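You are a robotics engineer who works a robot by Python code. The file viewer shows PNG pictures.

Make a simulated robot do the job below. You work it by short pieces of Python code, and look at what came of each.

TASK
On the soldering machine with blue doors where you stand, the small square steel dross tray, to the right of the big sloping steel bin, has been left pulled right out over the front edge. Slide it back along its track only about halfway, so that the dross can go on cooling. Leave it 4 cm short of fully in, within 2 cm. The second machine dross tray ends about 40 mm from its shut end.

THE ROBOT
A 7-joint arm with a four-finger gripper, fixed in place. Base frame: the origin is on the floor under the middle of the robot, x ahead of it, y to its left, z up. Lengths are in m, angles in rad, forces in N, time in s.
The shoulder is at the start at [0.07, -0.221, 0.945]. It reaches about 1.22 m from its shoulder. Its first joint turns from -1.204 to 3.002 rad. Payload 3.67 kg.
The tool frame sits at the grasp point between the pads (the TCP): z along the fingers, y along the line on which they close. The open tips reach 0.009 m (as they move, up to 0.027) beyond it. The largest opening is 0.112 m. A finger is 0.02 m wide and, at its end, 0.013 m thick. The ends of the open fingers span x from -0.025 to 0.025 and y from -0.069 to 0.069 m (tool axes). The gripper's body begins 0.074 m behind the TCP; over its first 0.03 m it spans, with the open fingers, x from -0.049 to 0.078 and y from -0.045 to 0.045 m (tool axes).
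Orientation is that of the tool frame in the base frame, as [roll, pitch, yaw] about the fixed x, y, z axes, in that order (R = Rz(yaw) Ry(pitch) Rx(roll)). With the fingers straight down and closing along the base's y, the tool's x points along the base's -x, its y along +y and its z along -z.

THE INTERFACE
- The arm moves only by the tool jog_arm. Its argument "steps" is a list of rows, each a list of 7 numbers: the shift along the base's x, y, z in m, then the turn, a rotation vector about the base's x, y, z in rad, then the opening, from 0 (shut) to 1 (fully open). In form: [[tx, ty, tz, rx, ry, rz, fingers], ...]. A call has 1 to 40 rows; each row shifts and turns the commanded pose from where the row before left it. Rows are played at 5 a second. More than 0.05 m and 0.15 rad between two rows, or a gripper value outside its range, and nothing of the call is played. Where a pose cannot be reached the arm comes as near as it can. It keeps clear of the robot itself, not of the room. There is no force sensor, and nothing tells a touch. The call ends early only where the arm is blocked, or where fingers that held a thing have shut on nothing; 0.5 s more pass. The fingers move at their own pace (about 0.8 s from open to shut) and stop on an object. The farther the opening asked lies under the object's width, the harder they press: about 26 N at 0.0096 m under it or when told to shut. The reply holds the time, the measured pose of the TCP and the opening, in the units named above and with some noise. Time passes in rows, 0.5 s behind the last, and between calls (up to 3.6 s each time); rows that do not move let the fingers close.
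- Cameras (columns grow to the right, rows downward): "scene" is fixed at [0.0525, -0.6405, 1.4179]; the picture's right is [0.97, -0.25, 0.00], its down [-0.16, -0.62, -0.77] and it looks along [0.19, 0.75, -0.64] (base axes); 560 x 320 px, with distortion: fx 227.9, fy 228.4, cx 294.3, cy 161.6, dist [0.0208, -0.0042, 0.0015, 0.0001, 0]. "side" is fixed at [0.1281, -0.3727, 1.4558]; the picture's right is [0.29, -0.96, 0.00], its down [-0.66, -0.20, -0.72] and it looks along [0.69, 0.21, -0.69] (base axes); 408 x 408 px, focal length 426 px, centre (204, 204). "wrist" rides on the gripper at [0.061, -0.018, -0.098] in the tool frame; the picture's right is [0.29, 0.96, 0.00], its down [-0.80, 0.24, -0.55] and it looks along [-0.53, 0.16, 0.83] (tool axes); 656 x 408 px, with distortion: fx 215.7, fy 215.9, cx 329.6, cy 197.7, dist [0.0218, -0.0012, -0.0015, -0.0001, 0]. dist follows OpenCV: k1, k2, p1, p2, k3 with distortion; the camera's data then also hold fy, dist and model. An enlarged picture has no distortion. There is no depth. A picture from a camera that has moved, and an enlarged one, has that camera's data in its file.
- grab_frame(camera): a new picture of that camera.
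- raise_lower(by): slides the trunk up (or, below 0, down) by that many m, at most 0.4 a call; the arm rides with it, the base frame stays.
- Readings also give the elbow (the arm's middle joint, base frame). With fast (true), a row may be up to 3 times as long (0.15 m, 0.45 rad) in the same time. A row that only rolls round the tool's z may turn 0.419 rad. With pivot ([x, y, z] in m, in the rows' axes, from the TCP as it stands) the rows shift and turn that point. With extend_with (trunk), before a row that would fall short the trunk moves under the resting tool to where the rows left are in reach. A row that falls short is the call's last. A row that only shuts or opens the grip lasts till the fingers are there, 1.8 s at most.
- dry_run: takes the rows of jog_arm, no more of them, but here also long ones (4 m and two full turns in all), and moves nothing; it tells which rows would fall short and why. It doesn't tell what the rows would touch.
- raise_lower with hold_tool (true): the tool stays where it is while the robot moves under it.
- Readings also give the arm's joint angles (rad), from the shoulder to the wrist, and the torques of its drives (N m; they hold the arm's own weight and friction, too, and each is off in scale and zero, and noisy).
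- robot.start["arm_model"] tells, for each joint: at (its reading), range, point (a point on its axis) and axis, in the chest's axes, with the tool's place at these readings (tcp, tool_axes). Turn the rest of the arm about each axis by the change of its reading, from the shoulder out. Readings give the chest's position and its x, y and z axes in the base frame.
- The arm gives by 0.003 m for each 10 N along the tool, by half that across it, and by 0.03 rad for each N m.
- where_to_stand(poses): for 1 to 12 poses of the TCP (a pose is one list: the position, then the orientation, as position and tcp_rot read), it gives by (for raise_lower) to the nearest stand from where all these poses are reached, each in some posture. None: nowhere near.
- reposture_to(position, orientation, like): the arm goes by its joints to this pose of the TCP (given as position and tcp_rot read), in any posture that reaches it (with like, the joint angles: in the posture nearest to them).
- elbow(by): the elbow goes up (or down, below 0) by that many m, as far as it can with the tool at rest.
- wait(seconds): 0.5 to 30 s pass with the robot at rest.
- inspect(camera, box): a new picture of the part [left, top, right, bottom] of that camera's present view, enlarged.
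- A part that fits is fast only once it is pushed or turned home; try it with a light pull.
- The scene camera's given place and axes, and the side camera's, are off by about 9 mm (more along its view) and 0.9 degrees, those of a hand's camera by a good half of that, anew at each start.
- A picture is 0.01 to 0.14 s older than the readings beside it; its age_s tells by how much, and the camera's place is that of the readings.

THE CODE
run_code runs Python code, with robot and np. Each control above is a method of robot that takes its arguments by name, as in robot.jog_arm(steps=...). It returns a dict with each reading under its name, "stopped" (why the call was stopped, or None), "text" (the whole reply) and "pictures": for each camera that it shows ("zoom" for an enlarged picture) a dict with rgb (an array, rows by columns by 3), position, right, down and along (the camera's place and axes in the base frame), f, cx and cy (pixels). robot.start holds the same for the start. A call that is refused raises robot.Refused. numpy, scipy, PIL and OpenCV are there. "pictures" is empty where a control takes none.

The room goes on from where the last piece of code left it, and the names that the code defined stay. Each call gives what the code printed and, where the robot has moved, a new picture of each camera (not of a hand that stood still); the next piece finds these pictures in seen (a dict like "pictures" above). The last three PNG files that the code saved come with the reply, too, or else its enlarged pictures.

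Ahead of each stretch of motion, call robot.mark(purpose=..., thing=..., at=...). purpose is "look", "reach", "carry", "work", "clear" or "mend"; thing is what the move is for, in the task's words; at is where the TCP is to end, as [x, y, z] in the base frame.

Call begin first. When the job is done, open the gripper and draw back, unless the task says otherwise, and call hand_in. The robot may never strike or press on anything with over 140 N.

Request:
begin()

```text
The code runs in /workdir/runs/start0.
t: 0.0
position: [0.7149, 0.1633, 0.9316]
tcp_rot: [-3.141, 0.002, 3.141]
width: 0.112
joint angles: [2.021, 0.183, 1.368, 1.491, 2.028, 1.503, -1.895]
joint torques: [48.29, 4.16, 14.75, -8.47, -0.31, -0.49, 0.06]
elbow: [0.5368, -0.2801, 1.1663]
trunk travel left (down, up): [-0.393, 0.447]
chest position: [-0.0083, 0.0001, 0.9473]
chest axes: [[1.0, -0.0002, 0.0084], [0.0002, 1.0, 0.0002], [-0.0084, -0.0002, 1.0]]
at 0 s; pictures: scene, wrist, side
```

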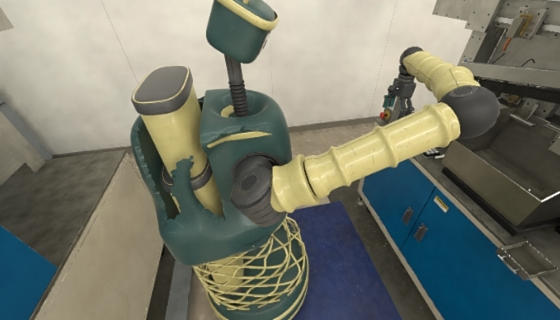

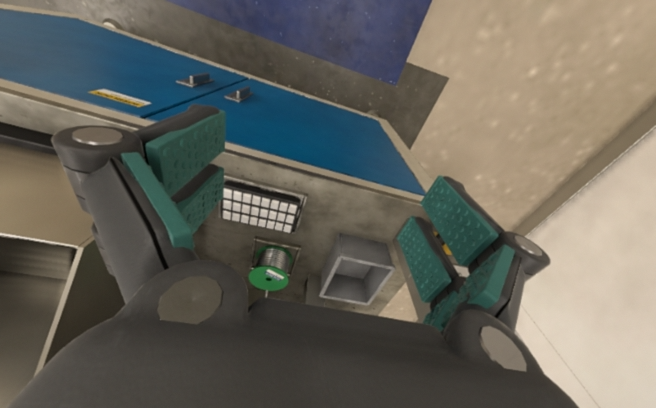

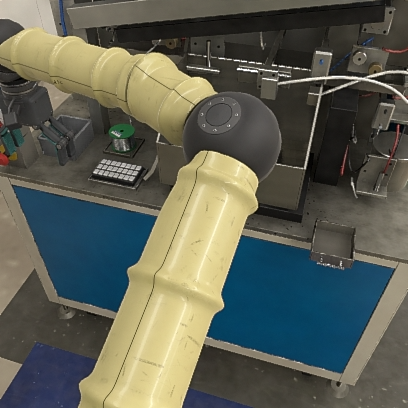

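```python
print(robot.start.keys())
print(robot.start['arm_model'])
for k,v in robot.start['pictures'].items():
    print(k,{a:b for a,b in v.items() if a!='rgb'})
z1=robot.inspect(camera='side',box=[280,180,380,280])
z2=robot.inspect(camera='scene',box=[470,210,560,300])
print(z1['text'])
for z in (z1,z2):
    p=z['pictures']['zoom']; print({a:b for a,b in p.items() if a!='rgb'},p['rgb'].shape)
```

```text
dict_keys(['stopped', 'text', 't', 'position', 'tcp_rot', 'width', 'joint angles', 'joint torques', 'elbow', 'trunk travel left (down, up)', 'chest position', 'chest axes', 'pictures', 'arm_model'])
{'at': [2.02109, 0.18309, 1.36799, 1.49103, 2.02807, 1.5036, -1.89508], 'range': [[-1.15192, 2.96706], [-0.40143, 2.56563], [-2.56563, 2.56563], [0.03491, 2.51327], [-2.86234, 2.86234], [-2.00713, 2.00713], [-3.00197, 3.00197]], 'point': [[0.0779, -0.136, -0.0021], [0.0779, -0.2213, -0.0021], [0.2165, -0.2497, 0.0635], [0.5491, -0.2807, 0.2127], [0.6295, -0.1449, 0.2173], [0.7331, 0.1637, 0.1937], [0.7323, 0.1637, 0.1387]], 'axis': [[0.0, -1.0, 0.0002], [0.4276, -0.0002, -0.904], [0.8889, -0.182, 0.4205], [-0.3857, 0.1982, 0.9011], [0.3174, 0.9455, -0.0721], [-0.9476, 0.3192, 0.0141], [-0.015, -0.0002, -0.9999]], 'slides': [False, False, False, False, False, False, False], 'tcp': [0.7298, 0.1637, -0.0278], 'tool_axes': [[-0.9999, 0.0006, 0.015], [0.0006, 1.0, -0.0002], [-0.015, -0.0002, -0.9999]]}
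scene {'position': array([ 0.0525, -0.6405,  1.4179]), 'right': array([ 0.9679, -0.2513,  0.    ]), 'down': array([-0.1599, -0.6157, -0.7716]), 'along': array([ 0.1939,  0.7468, -0.6361]), 'f': 227.9, 'cx': 294.3, 'cy': 161.6, 'fy': 228.4, 'dist': array([ 0.0208, -0.0042,  0.0015,  0.0001,  0.    ]), 'model': 'radial', 'age_s': 0.087}
wrist {'position': array([0.6525, 0.145 , 1.0307]), 'right': array([-2.891e-01,  9.573e-01,  3.000e-04]), 'down': array([0.7962, 0.2402, 0.5554]), 'along': array([ 0.5316,  0.1609, -0.8316]), 'f': 215.7, 'cx': 329.6, 'cy': 197.7, 'fy': 215.9, 'dist': array([ 0.0218, -0.0012, -0.0015, -0.0001,  0.    ]), 'model': 'radial', 'age_s': 0.035}
side {'position': array([ 0.1281, -0.3727,  1.4558]), 'right': array([ 0.2916, -0.9565,  0.    ]), 'down': array([-0.6643, -0.2025, -0.7195]), 'along': array([ 0.6882,  0.2098, -0.6945]), 'f': 426.2, 'cx': 204.0, 'cy': 204.0, 'age_s': 0.114}
4.08 times; it has an f, cx and cy of its own
{'position': array([ 0.1281, -0.3727,  1.4558]), 'right': array([ 0.2916, -0.9565,  0.    ]), 'down': array([-0.6643, -0.2025, -0.7195]), 'along': array([ 0.6882,  0.2098, -0.6945]), 'f': 1738.8, 'cx': -310.1, 'cy': 97.9, 'age_s': 0.114} (408, 408, 3)
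{'position': array([ 0.0525, -0.6405,  1.4179]), 'right': array([ 0.9679, -0.2513,  0.    ]), 'down': array([-0.1599, -0.6157, -0.7716]), 'along': array([ 0.1939,  0.7468, -0.6361]), 'f': 818.8, 'cx': -478.1, 'cy': -168.5, 'age_s': 0.087} (318, 560, 3)
at 0 s; pictures: 002_zoom.png, 003_zoom.png
```

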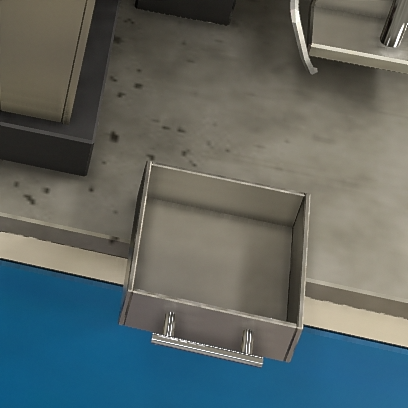

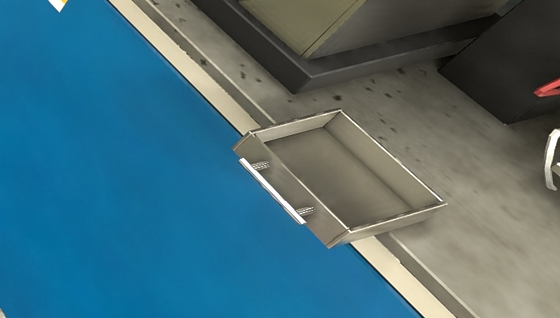

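```python
from PIL import Image
import cv2
def save(p,name,s=2):
    im=Image.fromarray(p['rgb']); im=im.resize((im.width*s,im.height*s),Image.BICUBIC); im.save(name)
A=robot.inspect(camera='side',box=[298,208,366,276])['pictures']['zoom']
B=robot.inspect(camera='scene',box=[480,230,560,290])['pictures']['zoom']
C=robot.inspect(camera='side',box=[230,90,408,290])['pictures']['zoom']
save(A,'A.png');save(B,'B.png');save(C,'C.png')
for p in (A,B,C): print(p['f'],p['cx'],p['cy'],p['rgb'].shape)
```

```text
2557.1 -564.0 -24.0 (408, 408, 3)
1223.7 -908.0 -356.1 (318, 560, 3)
869.4 -8.2 232.6 (408, 408, 3)
at 0 s; pictures: A.png, B.png, C.png
```

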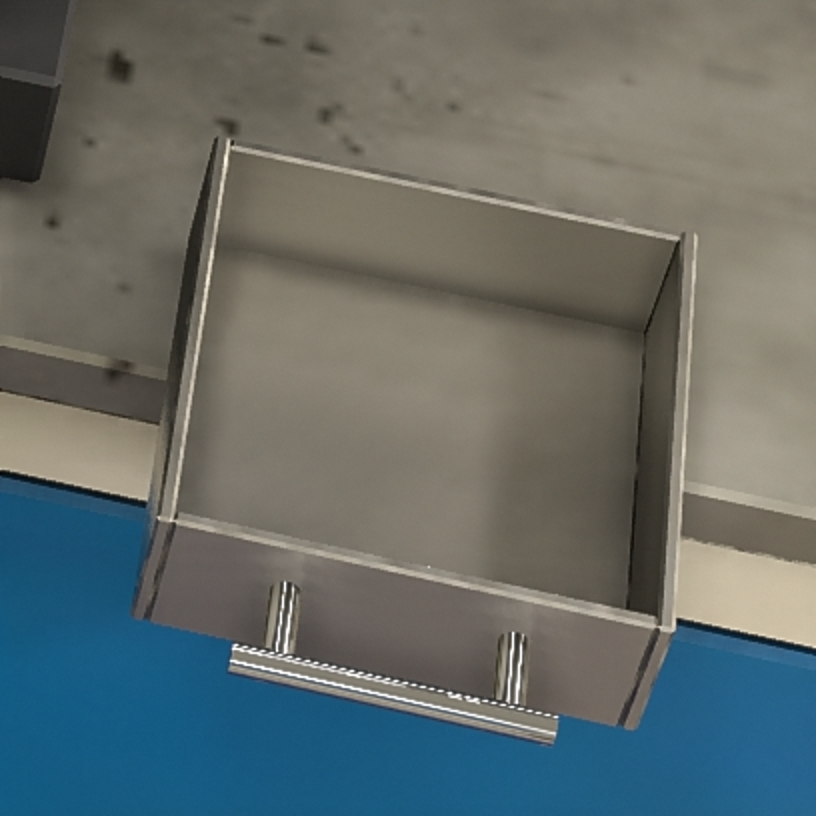

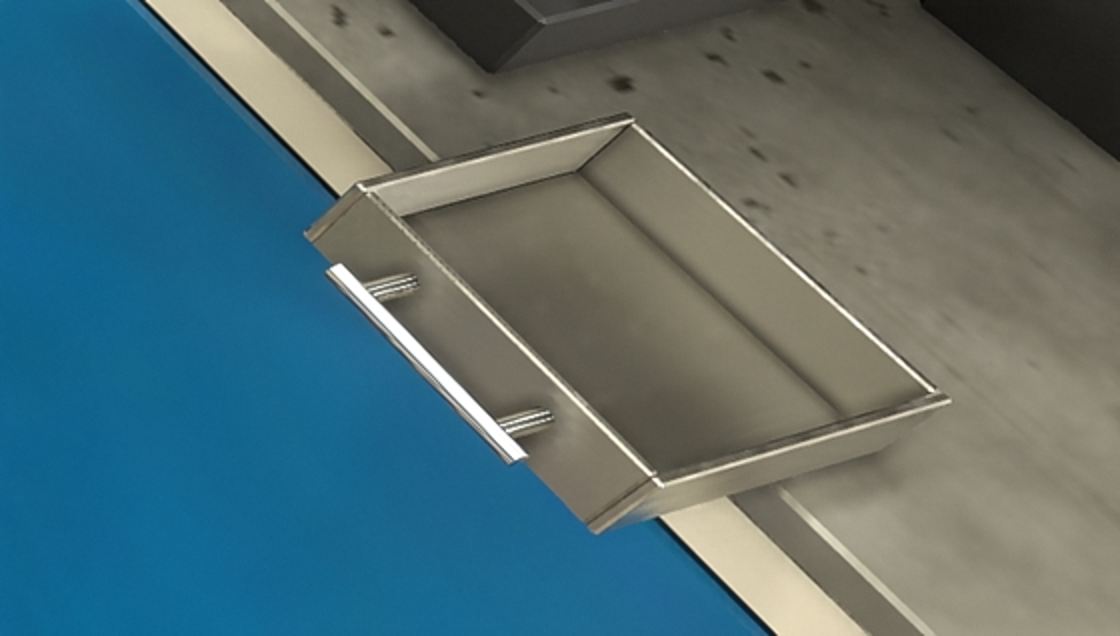

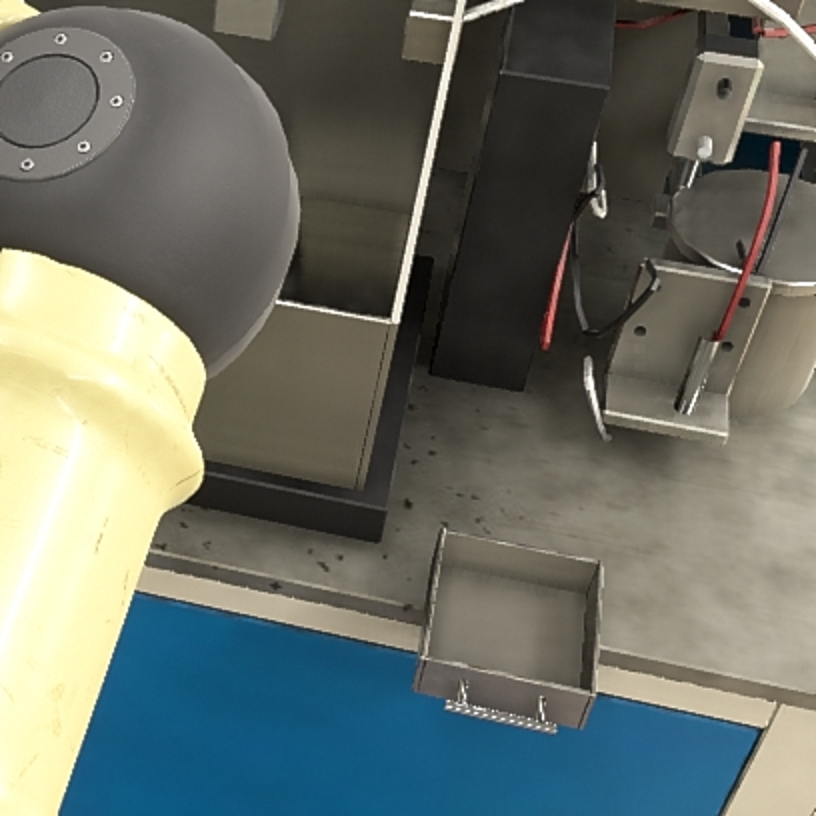

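```python
np.set_printoptions(precision=4,suppress=True)
def ray(p,u,v,s=2):
    u=(u+0.5)/s-0.5; v=(v+0.5)/s-0.5
    x=(u-p['cx'])/p['f']; y=(v-p['cy'])/p.get('fy',p['f'])
    if 'dist' in p:
        K=np.array([[p['f'],0,p['cx']],[0,p['fy'],p['cy']],[0,0,1]])
        x,y=cv2.undistortPoints(np.array([[[u,v]]],float),K,np.array(p['dist']))[0,0]
    d=p['along']+x*p['right']+y*p['down']
    return np.array(p['position']),d/np.linalg.norm(d)
def tri(*rs):
    M=np.zeros((3,3));b=np.zeros(3)
    for o,d in rs:
        P=np.eye(3)-np.outer(d,d);M+=P;b+=P@o
    x=np.linalg.solve(M,b)
    return x,[float(np.linalg.norm(np.cross(x-o,d))) for o,d in rs]
def onz(r,z):
    o,d=r;return o+d*(z-o[2])/d[2]
pts={'BL':((222,138),(632,116)),'BR':((694,235),(950,400)),'FL':((160,518),(358,186)),'FR':((672,628),(662,487)),
'FLb':((134,614),(305,235)),'FRb':((634,729),(596,534)),'hL':((231,658),(333,270)),'hR':((555,730),(519,461)),
'pL':((286,590),(412,283)),'pR':((514,640),(548,418)),'spot':((120,66),(621,84)),'baseb':((38,181),(493,73)),'baset':((58,84),(545,24))}
P={}
for k,(a,b) in pts.items():
    P[k],e=tri(ray(A,*a),ray(B,*b));print(k,P[k],np.round(e,4))
for a,b in (('BL','FL'),('BR','FR'),('FL','FR'),('BL','BR'),('hL','hR')):
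    d=P[a]-P[b];print(a,b,d,np.linalg.norm(d),np.degrees(np.arctan2(d[1],d[0])))
zt=P['spot'][2]
print(onz(ray(A,0,341),zt),onz(ray(A,815,512),zt),onz(ray(B,270,0),zt),onz(ray(B,920,634),zt))
```

```text
BL [ 0.8672 -0.425   0.7481] [0.0084 0.0084]
BR [ 0.8702 -0.5139  0.7446] [0.0077 0.0077]
FL [ 0.7624 -0.424   0.7527] [0.0073 0.0073]
FR [ 0.766  -0.5132  0.7489] [0.0066 0.0066]
FLb [ 0.7621 -0.4239  0.7255] [0.0071 0.0071]
FRb [ 0.7649 -0.5132  0.7215] [0.0068 0.0068]
hL [ 0.7416 -0.4403  0.7435] [0.007 0.007]
hR [ 0.7441 -0.4964  0.7406] [0.0067 0.0067]
pL [ 0.7626 -0.4484  0.7408] [0.0072 0.0072]
pR [ 0.7646 -0.4886  0.7388] [0.0072 0.0072]
spot [ 0.9149 -0.405   0.7159] [0.0084 0.0084]
baseb [ 0.8725 -0.3932  0.7211] [0.0086 0.0086]
baset [ 0.8743 -0.3928  0.7468] [0.0085 0.0085]
BL FL [ 0.1048 -0.001  -0.0046] 0.10488242259179778 -0.541268016504683
BR FR [ 0.1043 -0.0007 -0.0044] 0.10435233911805379 -0.3989307232164068
FL FR [-0.0036  0.0892  0.0038] 0.08935115670740122 92.29418369243696
BL BR [-0.0031  0.0889  0.0036] 0.08905878309333076 91.96744548179991
hL hR [-0.0025  0.0561  0.0029] 0.05621292535021114 92.57359507994445
[ 0.8214 -0.389   0.7159] [ 0.8231 -0.5408  0.7159] [ 0.8456 -0.352   0.7159] [ 0.8389 -0.5562  0.7159]
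at 0 s; pictures: none, as the robot has not moved
```

```python
D=robot.inspect(camera='scene',box=[400,90,560,320])['pictures']['zoom']
save(D,'D.png')
S0=robot.grab_frame(camera='side')['pictures']['side']; save(S0,'S0.png')
W0=robot.grab_frame(camera='wrist')['pictures']['wrist']; save(W0,'W0.png')
r=robot.dry_run(steps=[[-0.035,-0.63,-0.09,0,0,0,0],[0.01,0,-0.09,0,0,0,0],[0.07,0,0,0,0,0,0]])
print(r['text'])
```

```text
every row is in reach
at 0 s; pictures: scene, wrist, side, D.png, S0.png, W0.png
```

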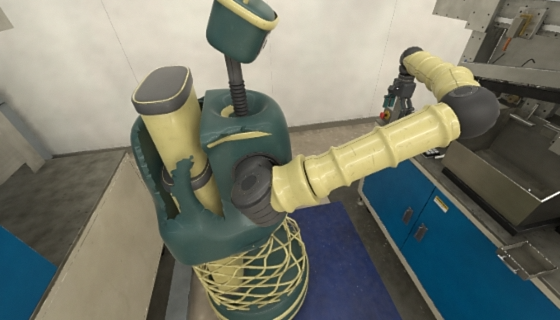

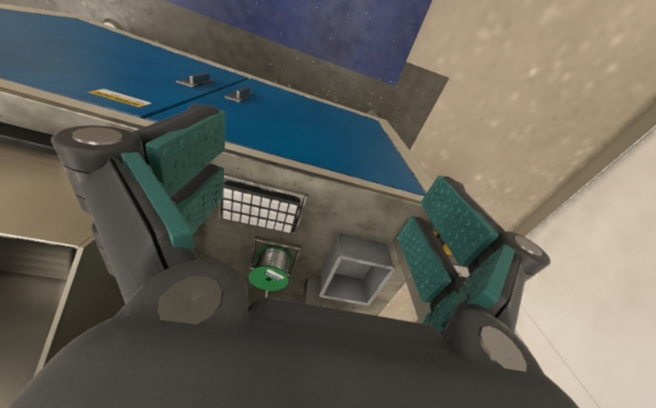

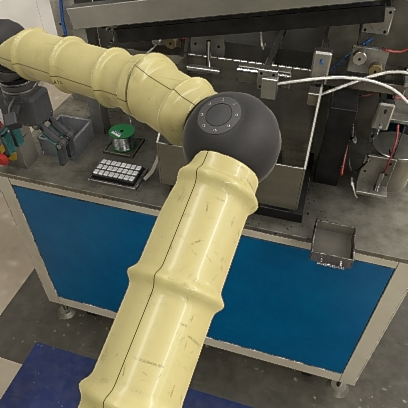

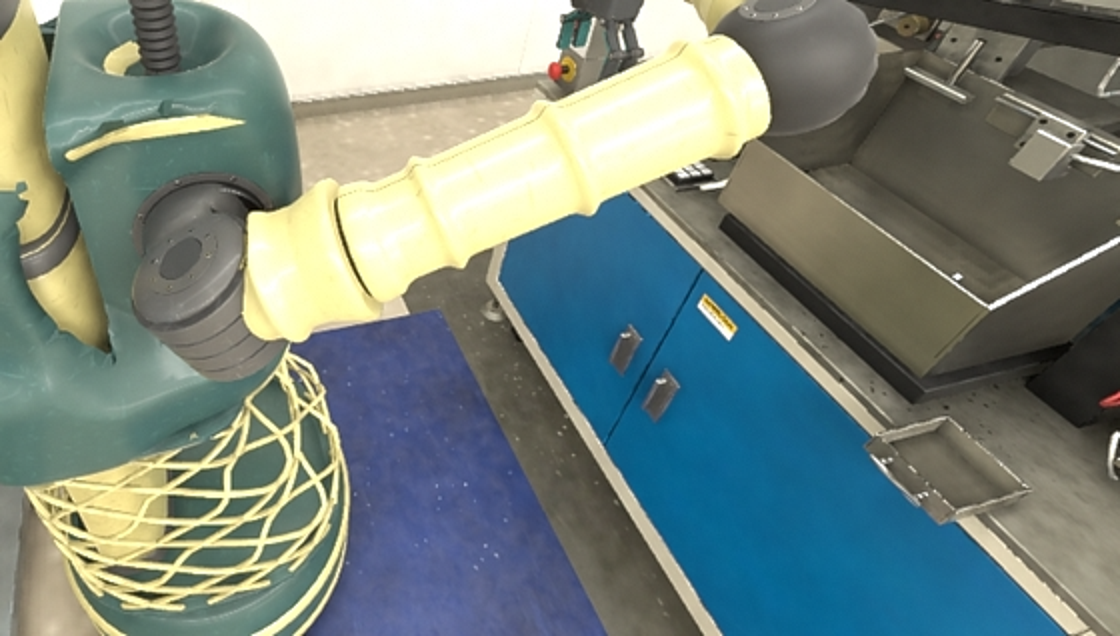

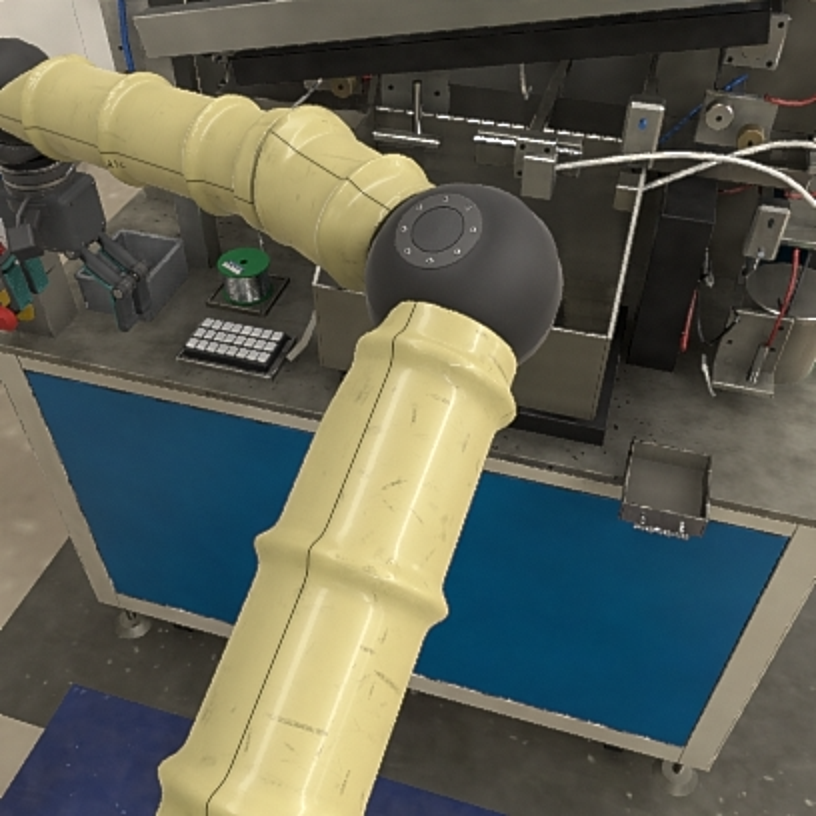

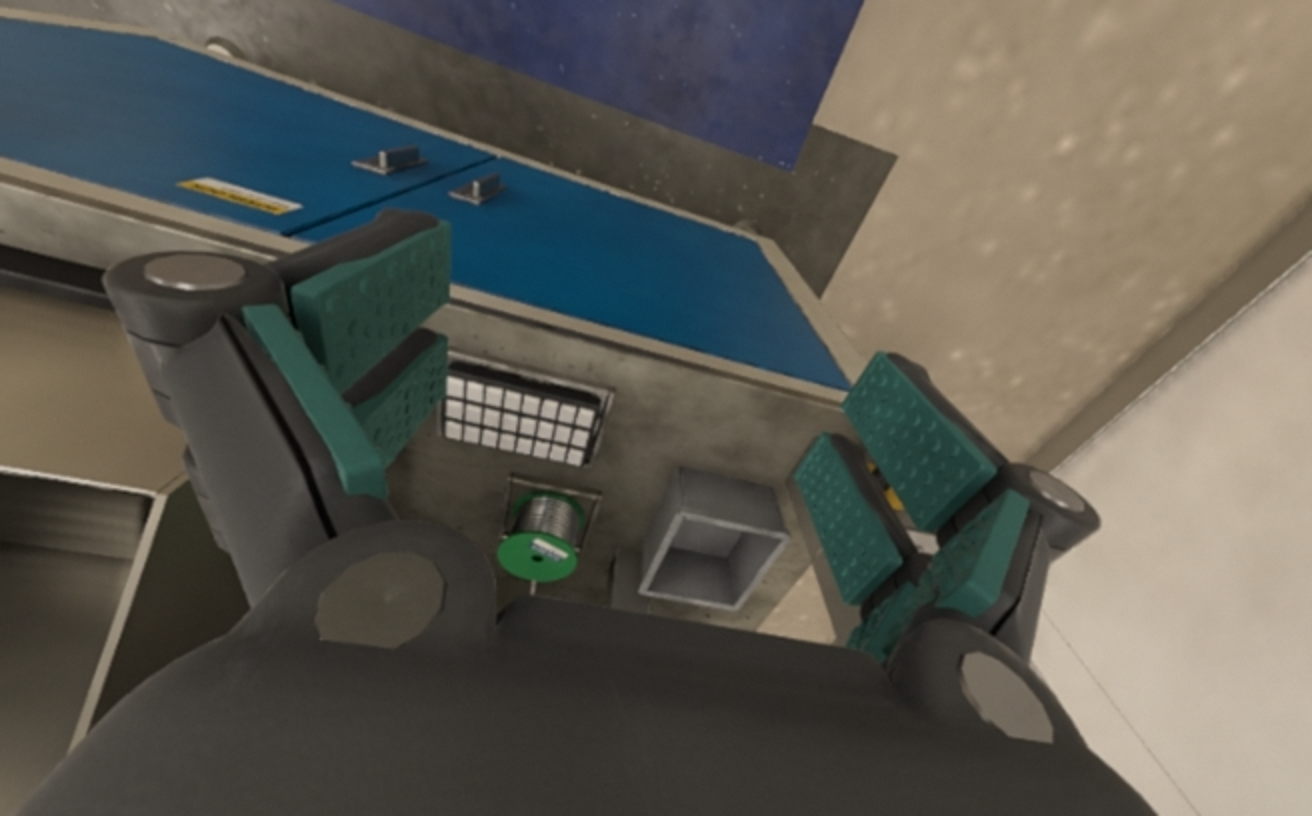

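```python
print('bin FR top',tri(ray(C,395,322),ray(D,990,308)))
print('bin FL top',tri(ray(S0,314,284),ray(W0,160,495)))
print('spool',tri(ray(S0,243,262),ray(W0,538,558)))
print('keypad corners',tri(ray(S0,180,358),ray(W0,614,391)))
E=robot.inspect(camera='scene',box=[380,0,560,150])['pictures']['zoom']
save(E,'E.png')
# bar edge direction along y gives only a plane; list x for heights
for z in (1.1,1.15,1.2,1.25): print(z,onz(ray(S0,135,15),z),onz(ray(S0,145,57),z),onz(ray(S0,768,42),z))
```

```text
bin FR top (array([ 0.8835, -0.3752,  0.8757]), [0.008910134198185113, 0.008910134198185106])
bin FL top (array([ 0.8661, -0.0347,  0.8817]), [0.0028896025396469875, 0.002889602539647101])
spool (array([1.0131, 0.1375, 0.7811]), [0.0022027328418452235, 0.0022027328418455054])
keypad corners (array([0.8574, 0.1655, 0.7222]), [0.0011538507814641587, 0.0011538507814642773])
1.1 [1.0131 0.2265 1.1   ] [0.908  0.1541 1.1   ] [ 1.1413 -0.4711  1.1   ]
1.15 [0.8887 0.1423 1.15  ] [0.7984 0.0801 1.15  ] [ 0.999  -0.4573  1.15  ]
1.2 [0.7644 0.0581 1.2   ] [0.6888 0.006  1.2   ] [ 0.8566 -0.4435  1.2   ]
1.25 [ 0.64   -0.0261  1.25  ] [ 0.5792 -0.068   1.25  ] [ 0.7142 -0.4296  1.25  ]
at 0 s; pictures: E.png
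```

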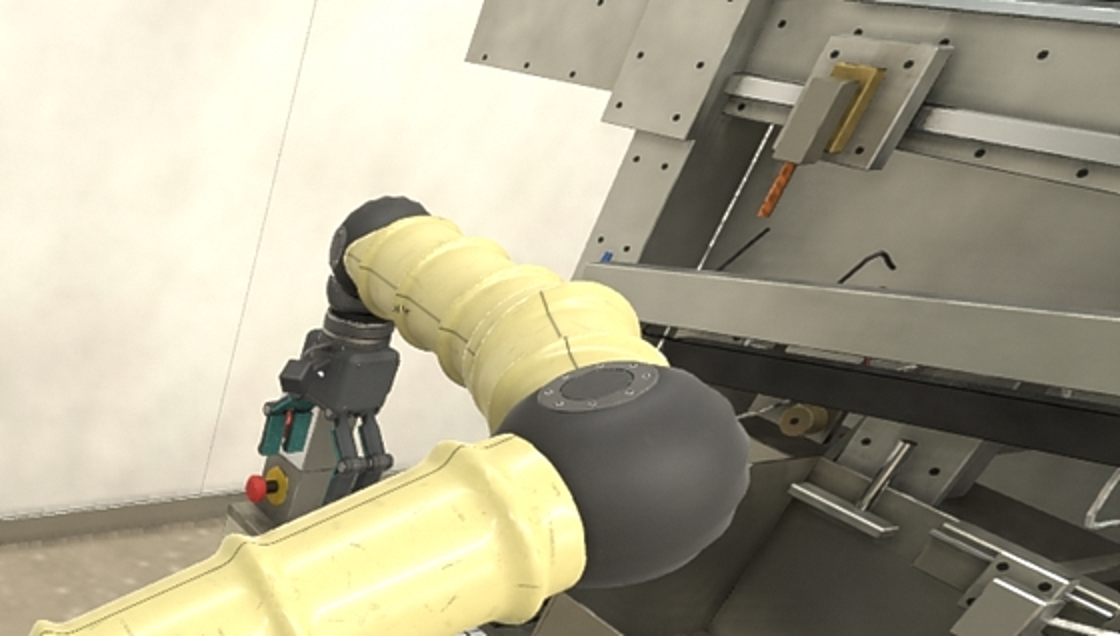

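```python
bar=tri(ray(S0,135,15),ray(E,587,266));print(bar)
assert bar[0][0]>0.84
cmd=np.array(robot.start['position'],float)
def prof(n,ramp=3):
    w=np.minimum(1,np.minimum(np.arange(1,n+1),np.arange(n,0,-1))/(ramp+1));return w/w.sum()
tgt=np.array([0.68,-0.468,0.825])
rows=[list((tgt-cmd)*w)+[0,0,0,1] for w in prof(17)]
print(max(np.linalg.norm(r[:3]) for r in rows), robot.dry_run(steps=rows)['text'])
robot.mark(purpose='reach',thing='dross tray',at=list(tgt))
r=robot.jog_arm(steps=rows);cmd=tgt;print(r['text'])
```

```text
(array([1.1169, 0.2881, 1.07  ]), [0.011951690048581704, 0.011951690048581758])
0.04579909877912 every row is in reach
t: 4.5
position: [0.6801, -0.4684, 0.8236]
tcp_rot: [-3.141, 0.002, 3.141]
width: 0.112
joint angles: [2.065, 1.213, 1.143, 1.822, 1.745, 1.574, -2.569]
joint torques: [33.26, -16.52, 17.9, -4.54, -0.32, -0.27, 0.26]
elbow: [0.2666, -0.6955, 1.0312]
joints allow a turn about the tool's z of: [5.585, -0.349]
trunk travel left (down, up): [-0.393, 0.447]
chest position: [-0.008, -0.0003, 0.9474]
chest axes: [[1.0, -0.0001, 0.0082], [0.0001, 1.0, 0.0006], [-0.0082, -0.0006, 1.0]]
at 4 s; pictures: scene, wrist, side
```

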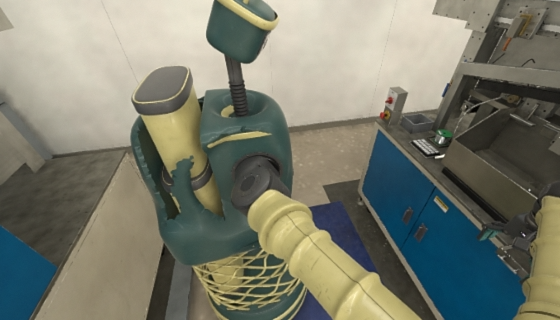

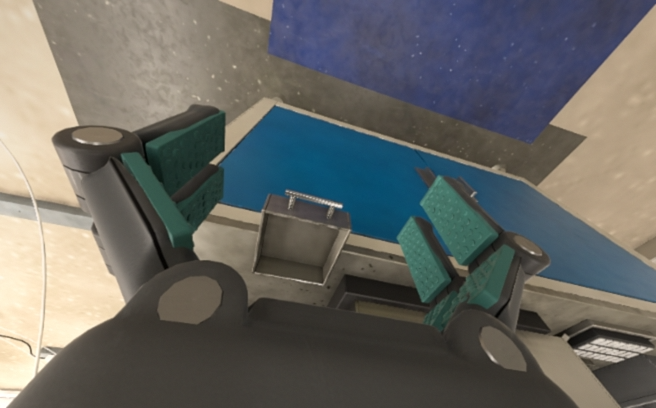

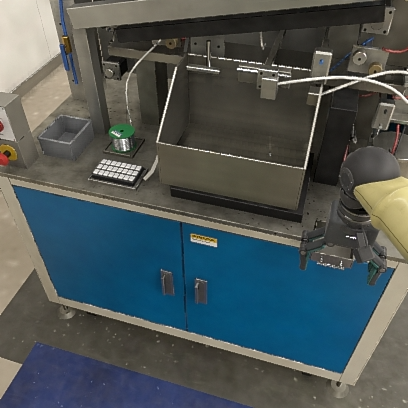

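```python
W1=robot.inspect(camera='wrist',box=[230,175,390,295])['pictures']['zoom'];save(W1,'W1.png')
S1=robot.inspect(camera='side',box=[290,195,400,305])['pictures']['zoom'];save(S1,'S1.png')
G1=robot.inspect(camera='scene',box=[460,190,560,290])['pictures']['zoom'];save(G1,'G1.png')
Wf1=seen['wrist'];Sf1=seen['side'];Gf1=seen['scene']
print({a:b for a,b in W1.items() if a!='rgb'})
```

```text
{'position': array([ 0.6187, -0.485 ,  0.921 ]), 'right': array([-0.2893,  0.9573, -0.0013]), 'down': array([0.7945, 0.2409, 0.5576]), 'along': array([ 0.534 ,  0.1602, -0.8302]), 'f': 741.7, 'cx': 394.6, 'cy': 77.9, 'age_s': 0.038}
at 4 s; pictures: W1.png, S1.png, G1.png
```

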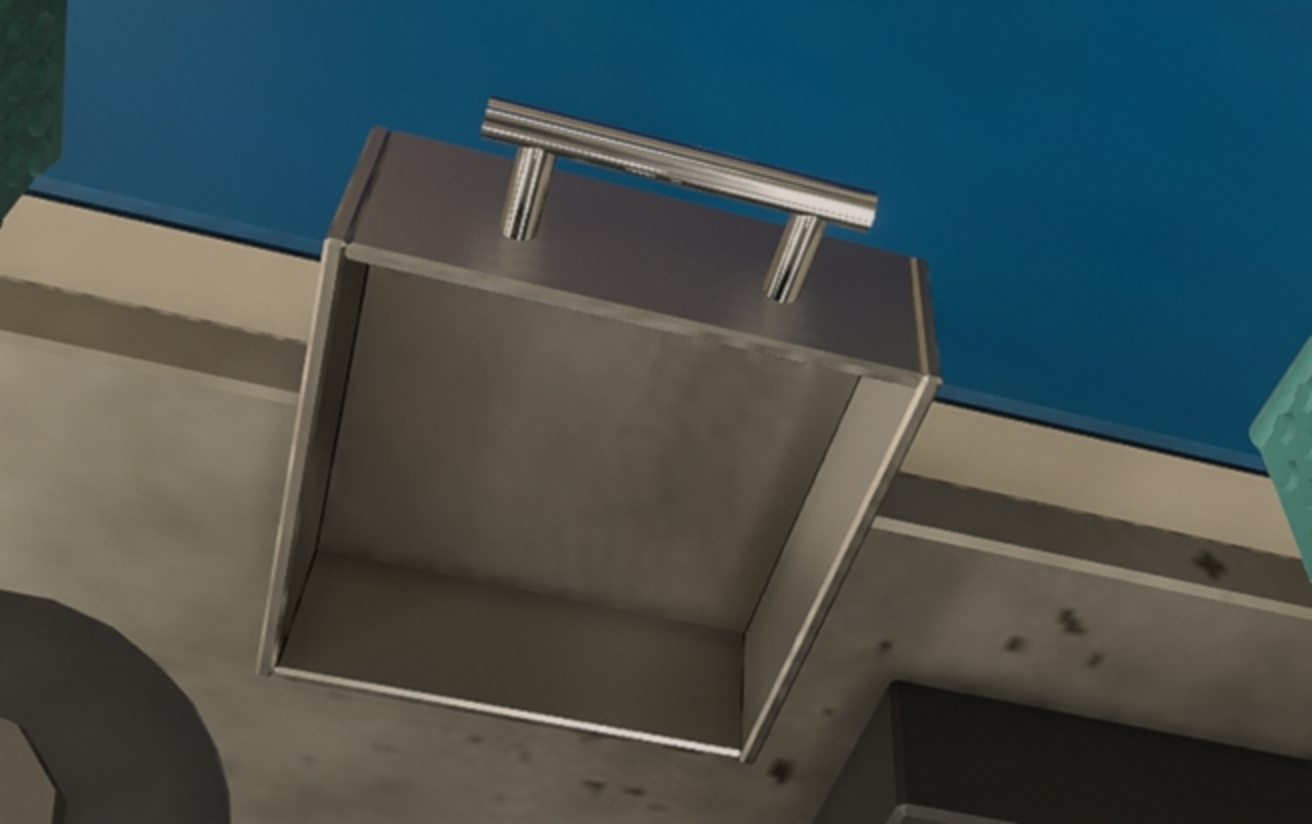

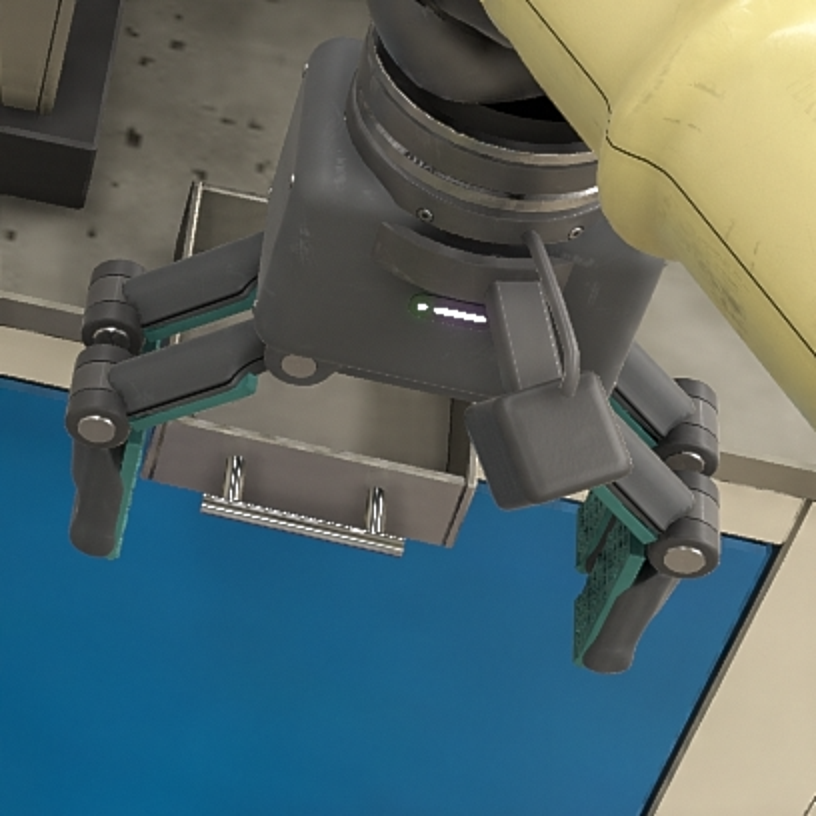

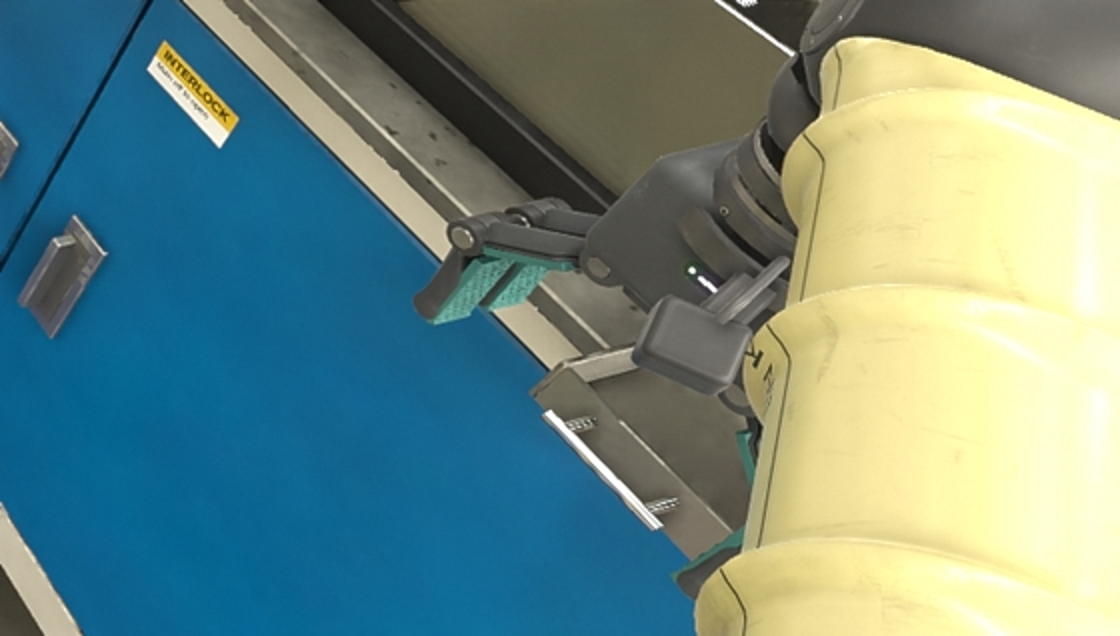

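```python
from scipy.spatial.transform import Rotation as Rot
from scipy.optimize import least_squares
r1=r
R1=Rot.from_euler('xyz',r1['tcp_rot']).as_matrix();T1=np.array(r1['position'])
wp={'BL':(748,762),'BR':(260,674),'FL':(940,380),'FR':(328,240),'FLb':(926,260),'FRb':(374,127),'hL':(876,212),'hR':(486,116),'pL':(782,291),'pR':(519,228),'spot':(782,771),'baseb':(893,682),'baset':(900,806)}
def adj(p,e,wrist=False):
    q=dict(p);M=np.array([p['right'],p['down'],p['along']]).T
    M2=M@Rot.from_rotvec(e[3:]).as_matrix()
    q['position']=p['position']+M@e[:3];q['right'],q['down'],q['along']=M2.T;return q
def proj(p,X,s=2):
    d=X-p['position'];x=d@p['right']/(d@p['along']);y=d@p['down']/(d@p['along'])
    if 'dist' in p:
        k1,k2,p1,p2,k3=p['dist'];r2=x*x+y*y;f=1+k1*r2+k2*r2*r2
        x,y=x*f+2*p1*x*y+p2*(r2+2*x*x),y*f+p1*(r2+2*y*y)+2*p2*x*y
    return (np.array([p['cx']+p['f']*x,p['cy']+p.get('fy',p['f'])*y])+0.5)*s-0.5
obs=[]
for k in pts: obs+= [(k,0,A,pts[k][0]),(k,1,B,pts[k][1]),(k,2,W1,wp[k])]
obs+=[('binFR',0,C,(395,322)),('binFR',1,D,(990,308)),('binFL',0,S0,(314,284)),('binFL',2,W0,(160,495)),('spool',0,S0,(243,262)),('spool',2,W0,(538,558))]
P0=dict(P);P0.update(binFR=np.array([.88,-.375,.876]),binFL=np.array([.866,-.035,.88]),spool=np.array([1.01,.137,.78]))
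names=list(P0)
tL=T1+R1@[0.025,0.056,0.009];tR=T1+R1@[0.025,-0.056,0.009]
fixed=[(tL,0,S1,(119,559)),(tR,0,S1,(574,661)),(tL,1,G1,(435,325)),(tR,1,G1,(672,577)),(tL,2,Wf1,(881,352)),(tR,2,Wf1,(451,222))]
for X,c,p,uv in fixed: print(proj(p,X),uv)
def res(v):
    e=v[:18].reshape(3,6);X=dict(zip(names,v[18:].reshape(-1,3)));o=[]
    for k,c,p,uv in obs:o+=list((proj(adj(p,e[c]),X[k])-uv)/3)
    for Y,c,p,uv in fixed:
        sg=0.0012*2*p['f']/np.linalg.norm(Y-p['position']);o+=list((proj(adj(p,e[c]),Y)-uv)/sg)
    for c,sc in enumerate((1,1,.55)):o+=list(e[c]/(sc*np.array([.006,.006,.01,.01,.01,.01])))
    o+=[(X[a][2]-X['FL'][2])/0.0005 for a in('FR','BL','BR')]+[(X['binFL'][2]-X['binFR'][2])/.002]
    return np.array(o)
sol=least_squares(res,np.r_[np.zeros(18),np.concatenate([P0[k] for k in names])])
ecal=sol.x[:18].reshape(3,6);X=dict(zip(names,sol.x[18:].reshape(-1,3)));print(sol.cost,ecal)
for k in X:print(k,X[k])
zt=X['spot'][2]
print('edge',[onz(ray(adj(W1,ecal[2]),*uv),zt) for uv in((0,335),(1311,612))])
print('edge side',[onz(ray(adj(S0,ecal[0]),*uv),zt) for uv in((0,343),(800,513))])
```

```text
[120.088  538.9654] (119, 559)
[579.3733 645.6629] (574, 661)
[408.0077 325.73  ] (435, 325)
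[642.9116 570.0707] (672, 577)
[874.2746 348.7708] (881, 352)
[453.2776 224.1804] (451, 222)
6.675471012599567 [[-0.0039 -0.0052 -0.0028  0.      0.0051  0.0019]
 [ 0.0028  0.0025  0.0032 -0.0067 -0.014  -0.0078]
 [-0.0004 -0.0011  0.0024 -0.0047 -0.0009 -0.0007]]
BL [ 0.8538 -0.4226  0.7571]
BR [ 0.8539 -0.5102  0.7571]
FL [ 0.7554 -0.4216  0.7571]
FR [ 0.7558 -0.5103  0.7571]
FLb [ 0.7547 -0.4218  0.7302]
FRb [ 0.755  -0.5104  0.7299]
hL [ 0.7353 -0.4378  0.748 ]
hR [ 0.7362 -0.4937  0.747 ]
pL [ 0.7547 -0.446   0.7464]
pR [ 0.7552 -0.4859  0.7459]
spot [ 0.8995 -0.4028  0.7263]
baseb [ 0.8604 -0.3911  0.7288]
baset [ 0.8614 -0.3907  0.7551]
binFR [ 0.8697 -0.373   0.8827]
binFL [ 0.8688 -0.0346  0.8826]
spool [1.0183 0.1376 0.781 ]
edge [array([ 0.8186, -0.5663,  0.7263]), array([ 0.8182, -0.3181,  0.7263])]
edge side [array([0.8212, 0.4116, 0.7263]), array([ 0.8243, -0.6127,  0.7263])]
at 4 s; pictures: none, as the robot has not moved
```

```python
tgt=np.array([0.697,-0.466,0.755])
ws=prof(6,2);gs=[0.8,0.6,0.4,0.2,0.0,0.0]
rows=[list((tgt-cmd)*w)+[0,0,0,g] for w,g in zip(ws,gs)]
print(robot.dry_run(steps=rows+[[0.06,0,0,0,0,0,0]])['text'])
robot.mark(purpose='reach',thing='dross tray',at=list(tgt))
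r=robot.jog_arm(steps=rows);cmd=tgt;print(r['text'])
W2=robot.inspect(camera='wrist',box=[200,110,460,330])['pictures']['zoom'];save(W2,'W2.png')
S2=robot.inspect(camera='side',box=[290,205,400,315])['pictures']['zoom'];save(S2,'S2.png')
G2=robot.inspect(camera='scene',box=[460,210,560,300])['pictures']['zoom'];save(G2,'G2.png')
```

```text
every row is in reach
t: 5.9
position: [0.6967, -0.4647, 0.7558]
tcp_rot: [3.14, 0.004, 3.141]
width: 0.0
joint angles: [1.958, 1.192, 1.131, 1.799, 1.695, 1.47, -2.571]
joint torques: [33.61, -11.33, 15.89, -3.76, -0.06, -0.13, 0.09]
elbow: [0.2839, -0.6927, 1.0149]
joints allow a turn about the tool's z of: [5.585, -0.349]
trunk travel left (down, up): [-0.393, 0.447]
chest position: [-0.0081, -0.0004, 0.9478]
chest axes: [[1.0, -0.0001, 0.0082], [0.0001, 1.0, 0.0007], [-0.0082, -0.0007, 1.0]]
at 6 s; pictures: scene, wrist, side, W2.png, S2.png, G2.png
```

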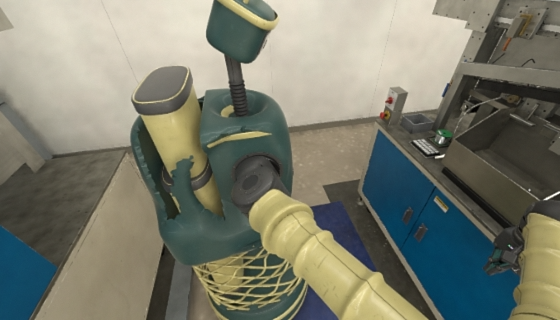

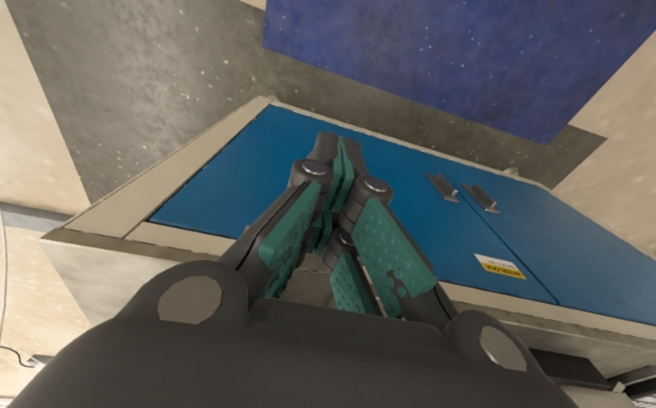

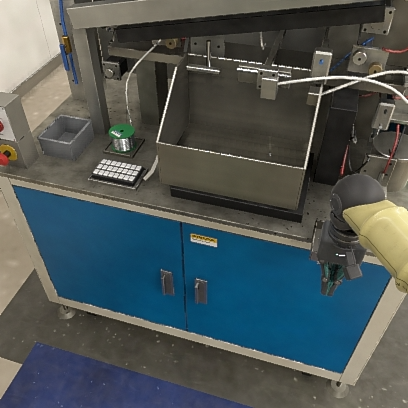

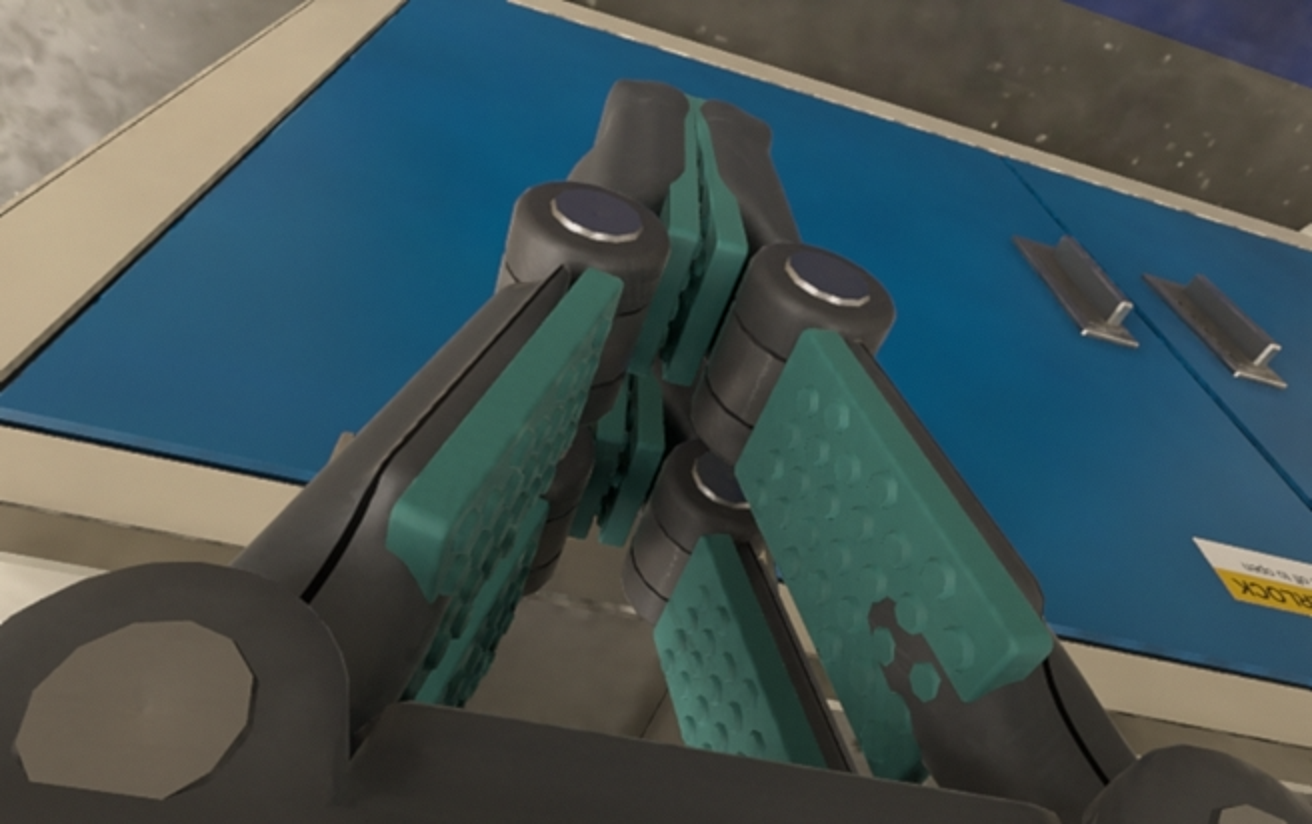

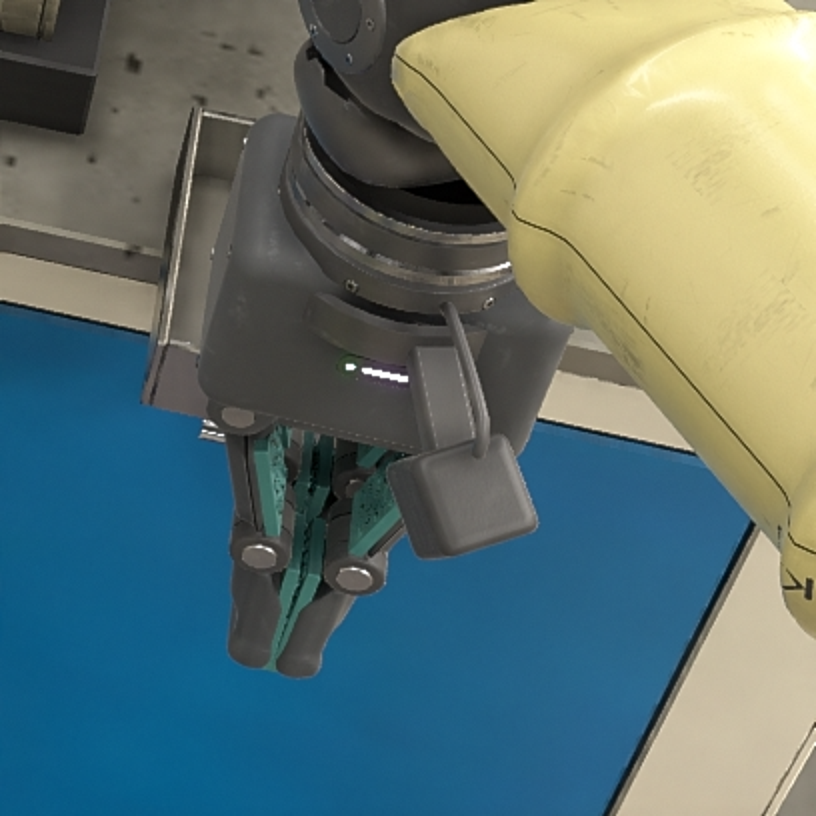

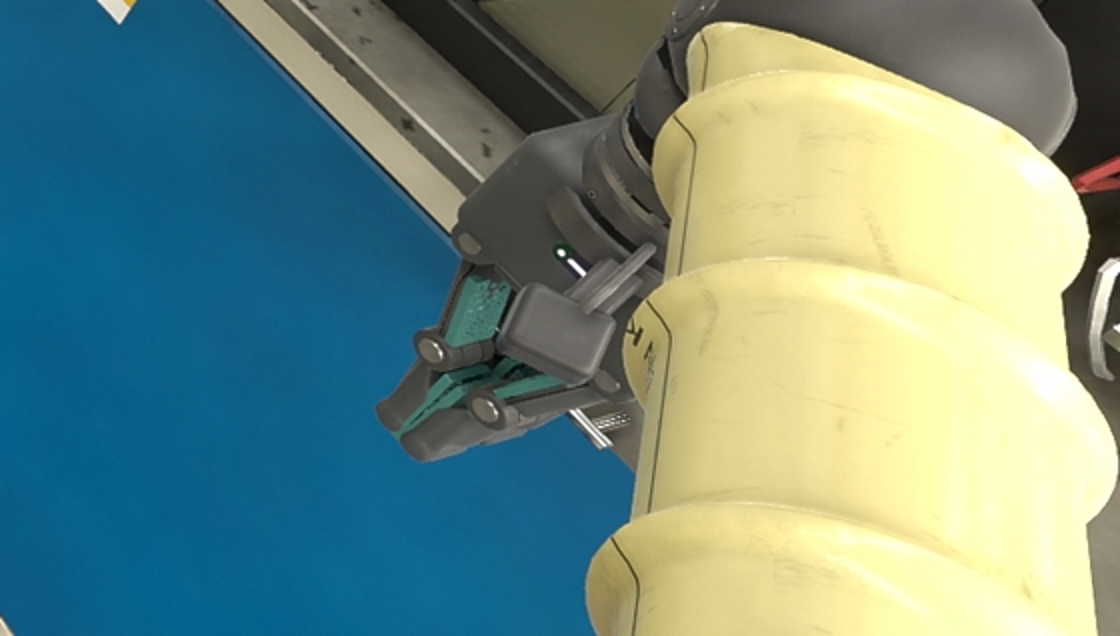

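```python
print('before',onz(ray(adj(S2,ecal[0]),195,106),0.7571))
tgt=np.array([0.750,-0.466,0.755])
rows=[list((tgt-cmd)*w)+[0,0,0,0] for w in prof(10,2)]
robot.mark(purpose='work',thing='dross tray',at=list(tgt))
r=robot.jog_arm(steps=rows);cmd=tgt;print(r['text'])
W3=robot.inspect(camera='wrist',box=[200,110,460,330])['pictures']['zoom'];save(W3,'W3.png')
S3=robot.inspect(camera='side',box=[290,185,400,295])['pictures']['zoom'];save(S3,'S3.png')
G3=robot.inspect(camera='scene',box=[460,210,560,300])['pictures']['zoom'];save(G3,'G3.png')
for d in (0,.03,.04,.05):print(d,proj(adj(S3,ecal[0]),X['BL']+[d,0,0]),proj(adj(S3,ecal[0]),X['FLb']+[d,0,0]))
```

```text
before [ 0.8542 -0.4219  0.7571]
t: 8.2
position: [0.7502, -0.4641, 0.7536]
tcp_rot: [3.14, 0.004, 3.141]
width: 0.0
joint angles: [1.93, 1.096, 1.131, 1.66, 1.726, 1.445, -2.625]
joint torques: [37.69, -9.56, 17.99, -3.03, -0.39, -0.28, 0.09]
elbow: [0.3253, -0.6682, 1.0247]
joints allow a turn about the tool's z of: [5.585, -0.349]
trunk travel left (down, up): [-0.393, 0.447]
chest position: [-0.0081, -0.0004, 0.9478]
chest axes: [[1.0, 0.0, 0.0083], [0.0, 1.0, 0.0007], [-0.0083, -0.0007, 1.0]]
0 [197.2475 255.9804] [142.0999 551.5746]
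0.03 [207.1867 190.4977] [153.7593 476.2348]
0.04 [210.409  169.2688] [157.5337 451.8459]
0.05 [213.5873 148.3289] [161.254  427.8062]
at 8 s; pictures: scene, wrist, side, W3.png, S3.png, G3.png
```

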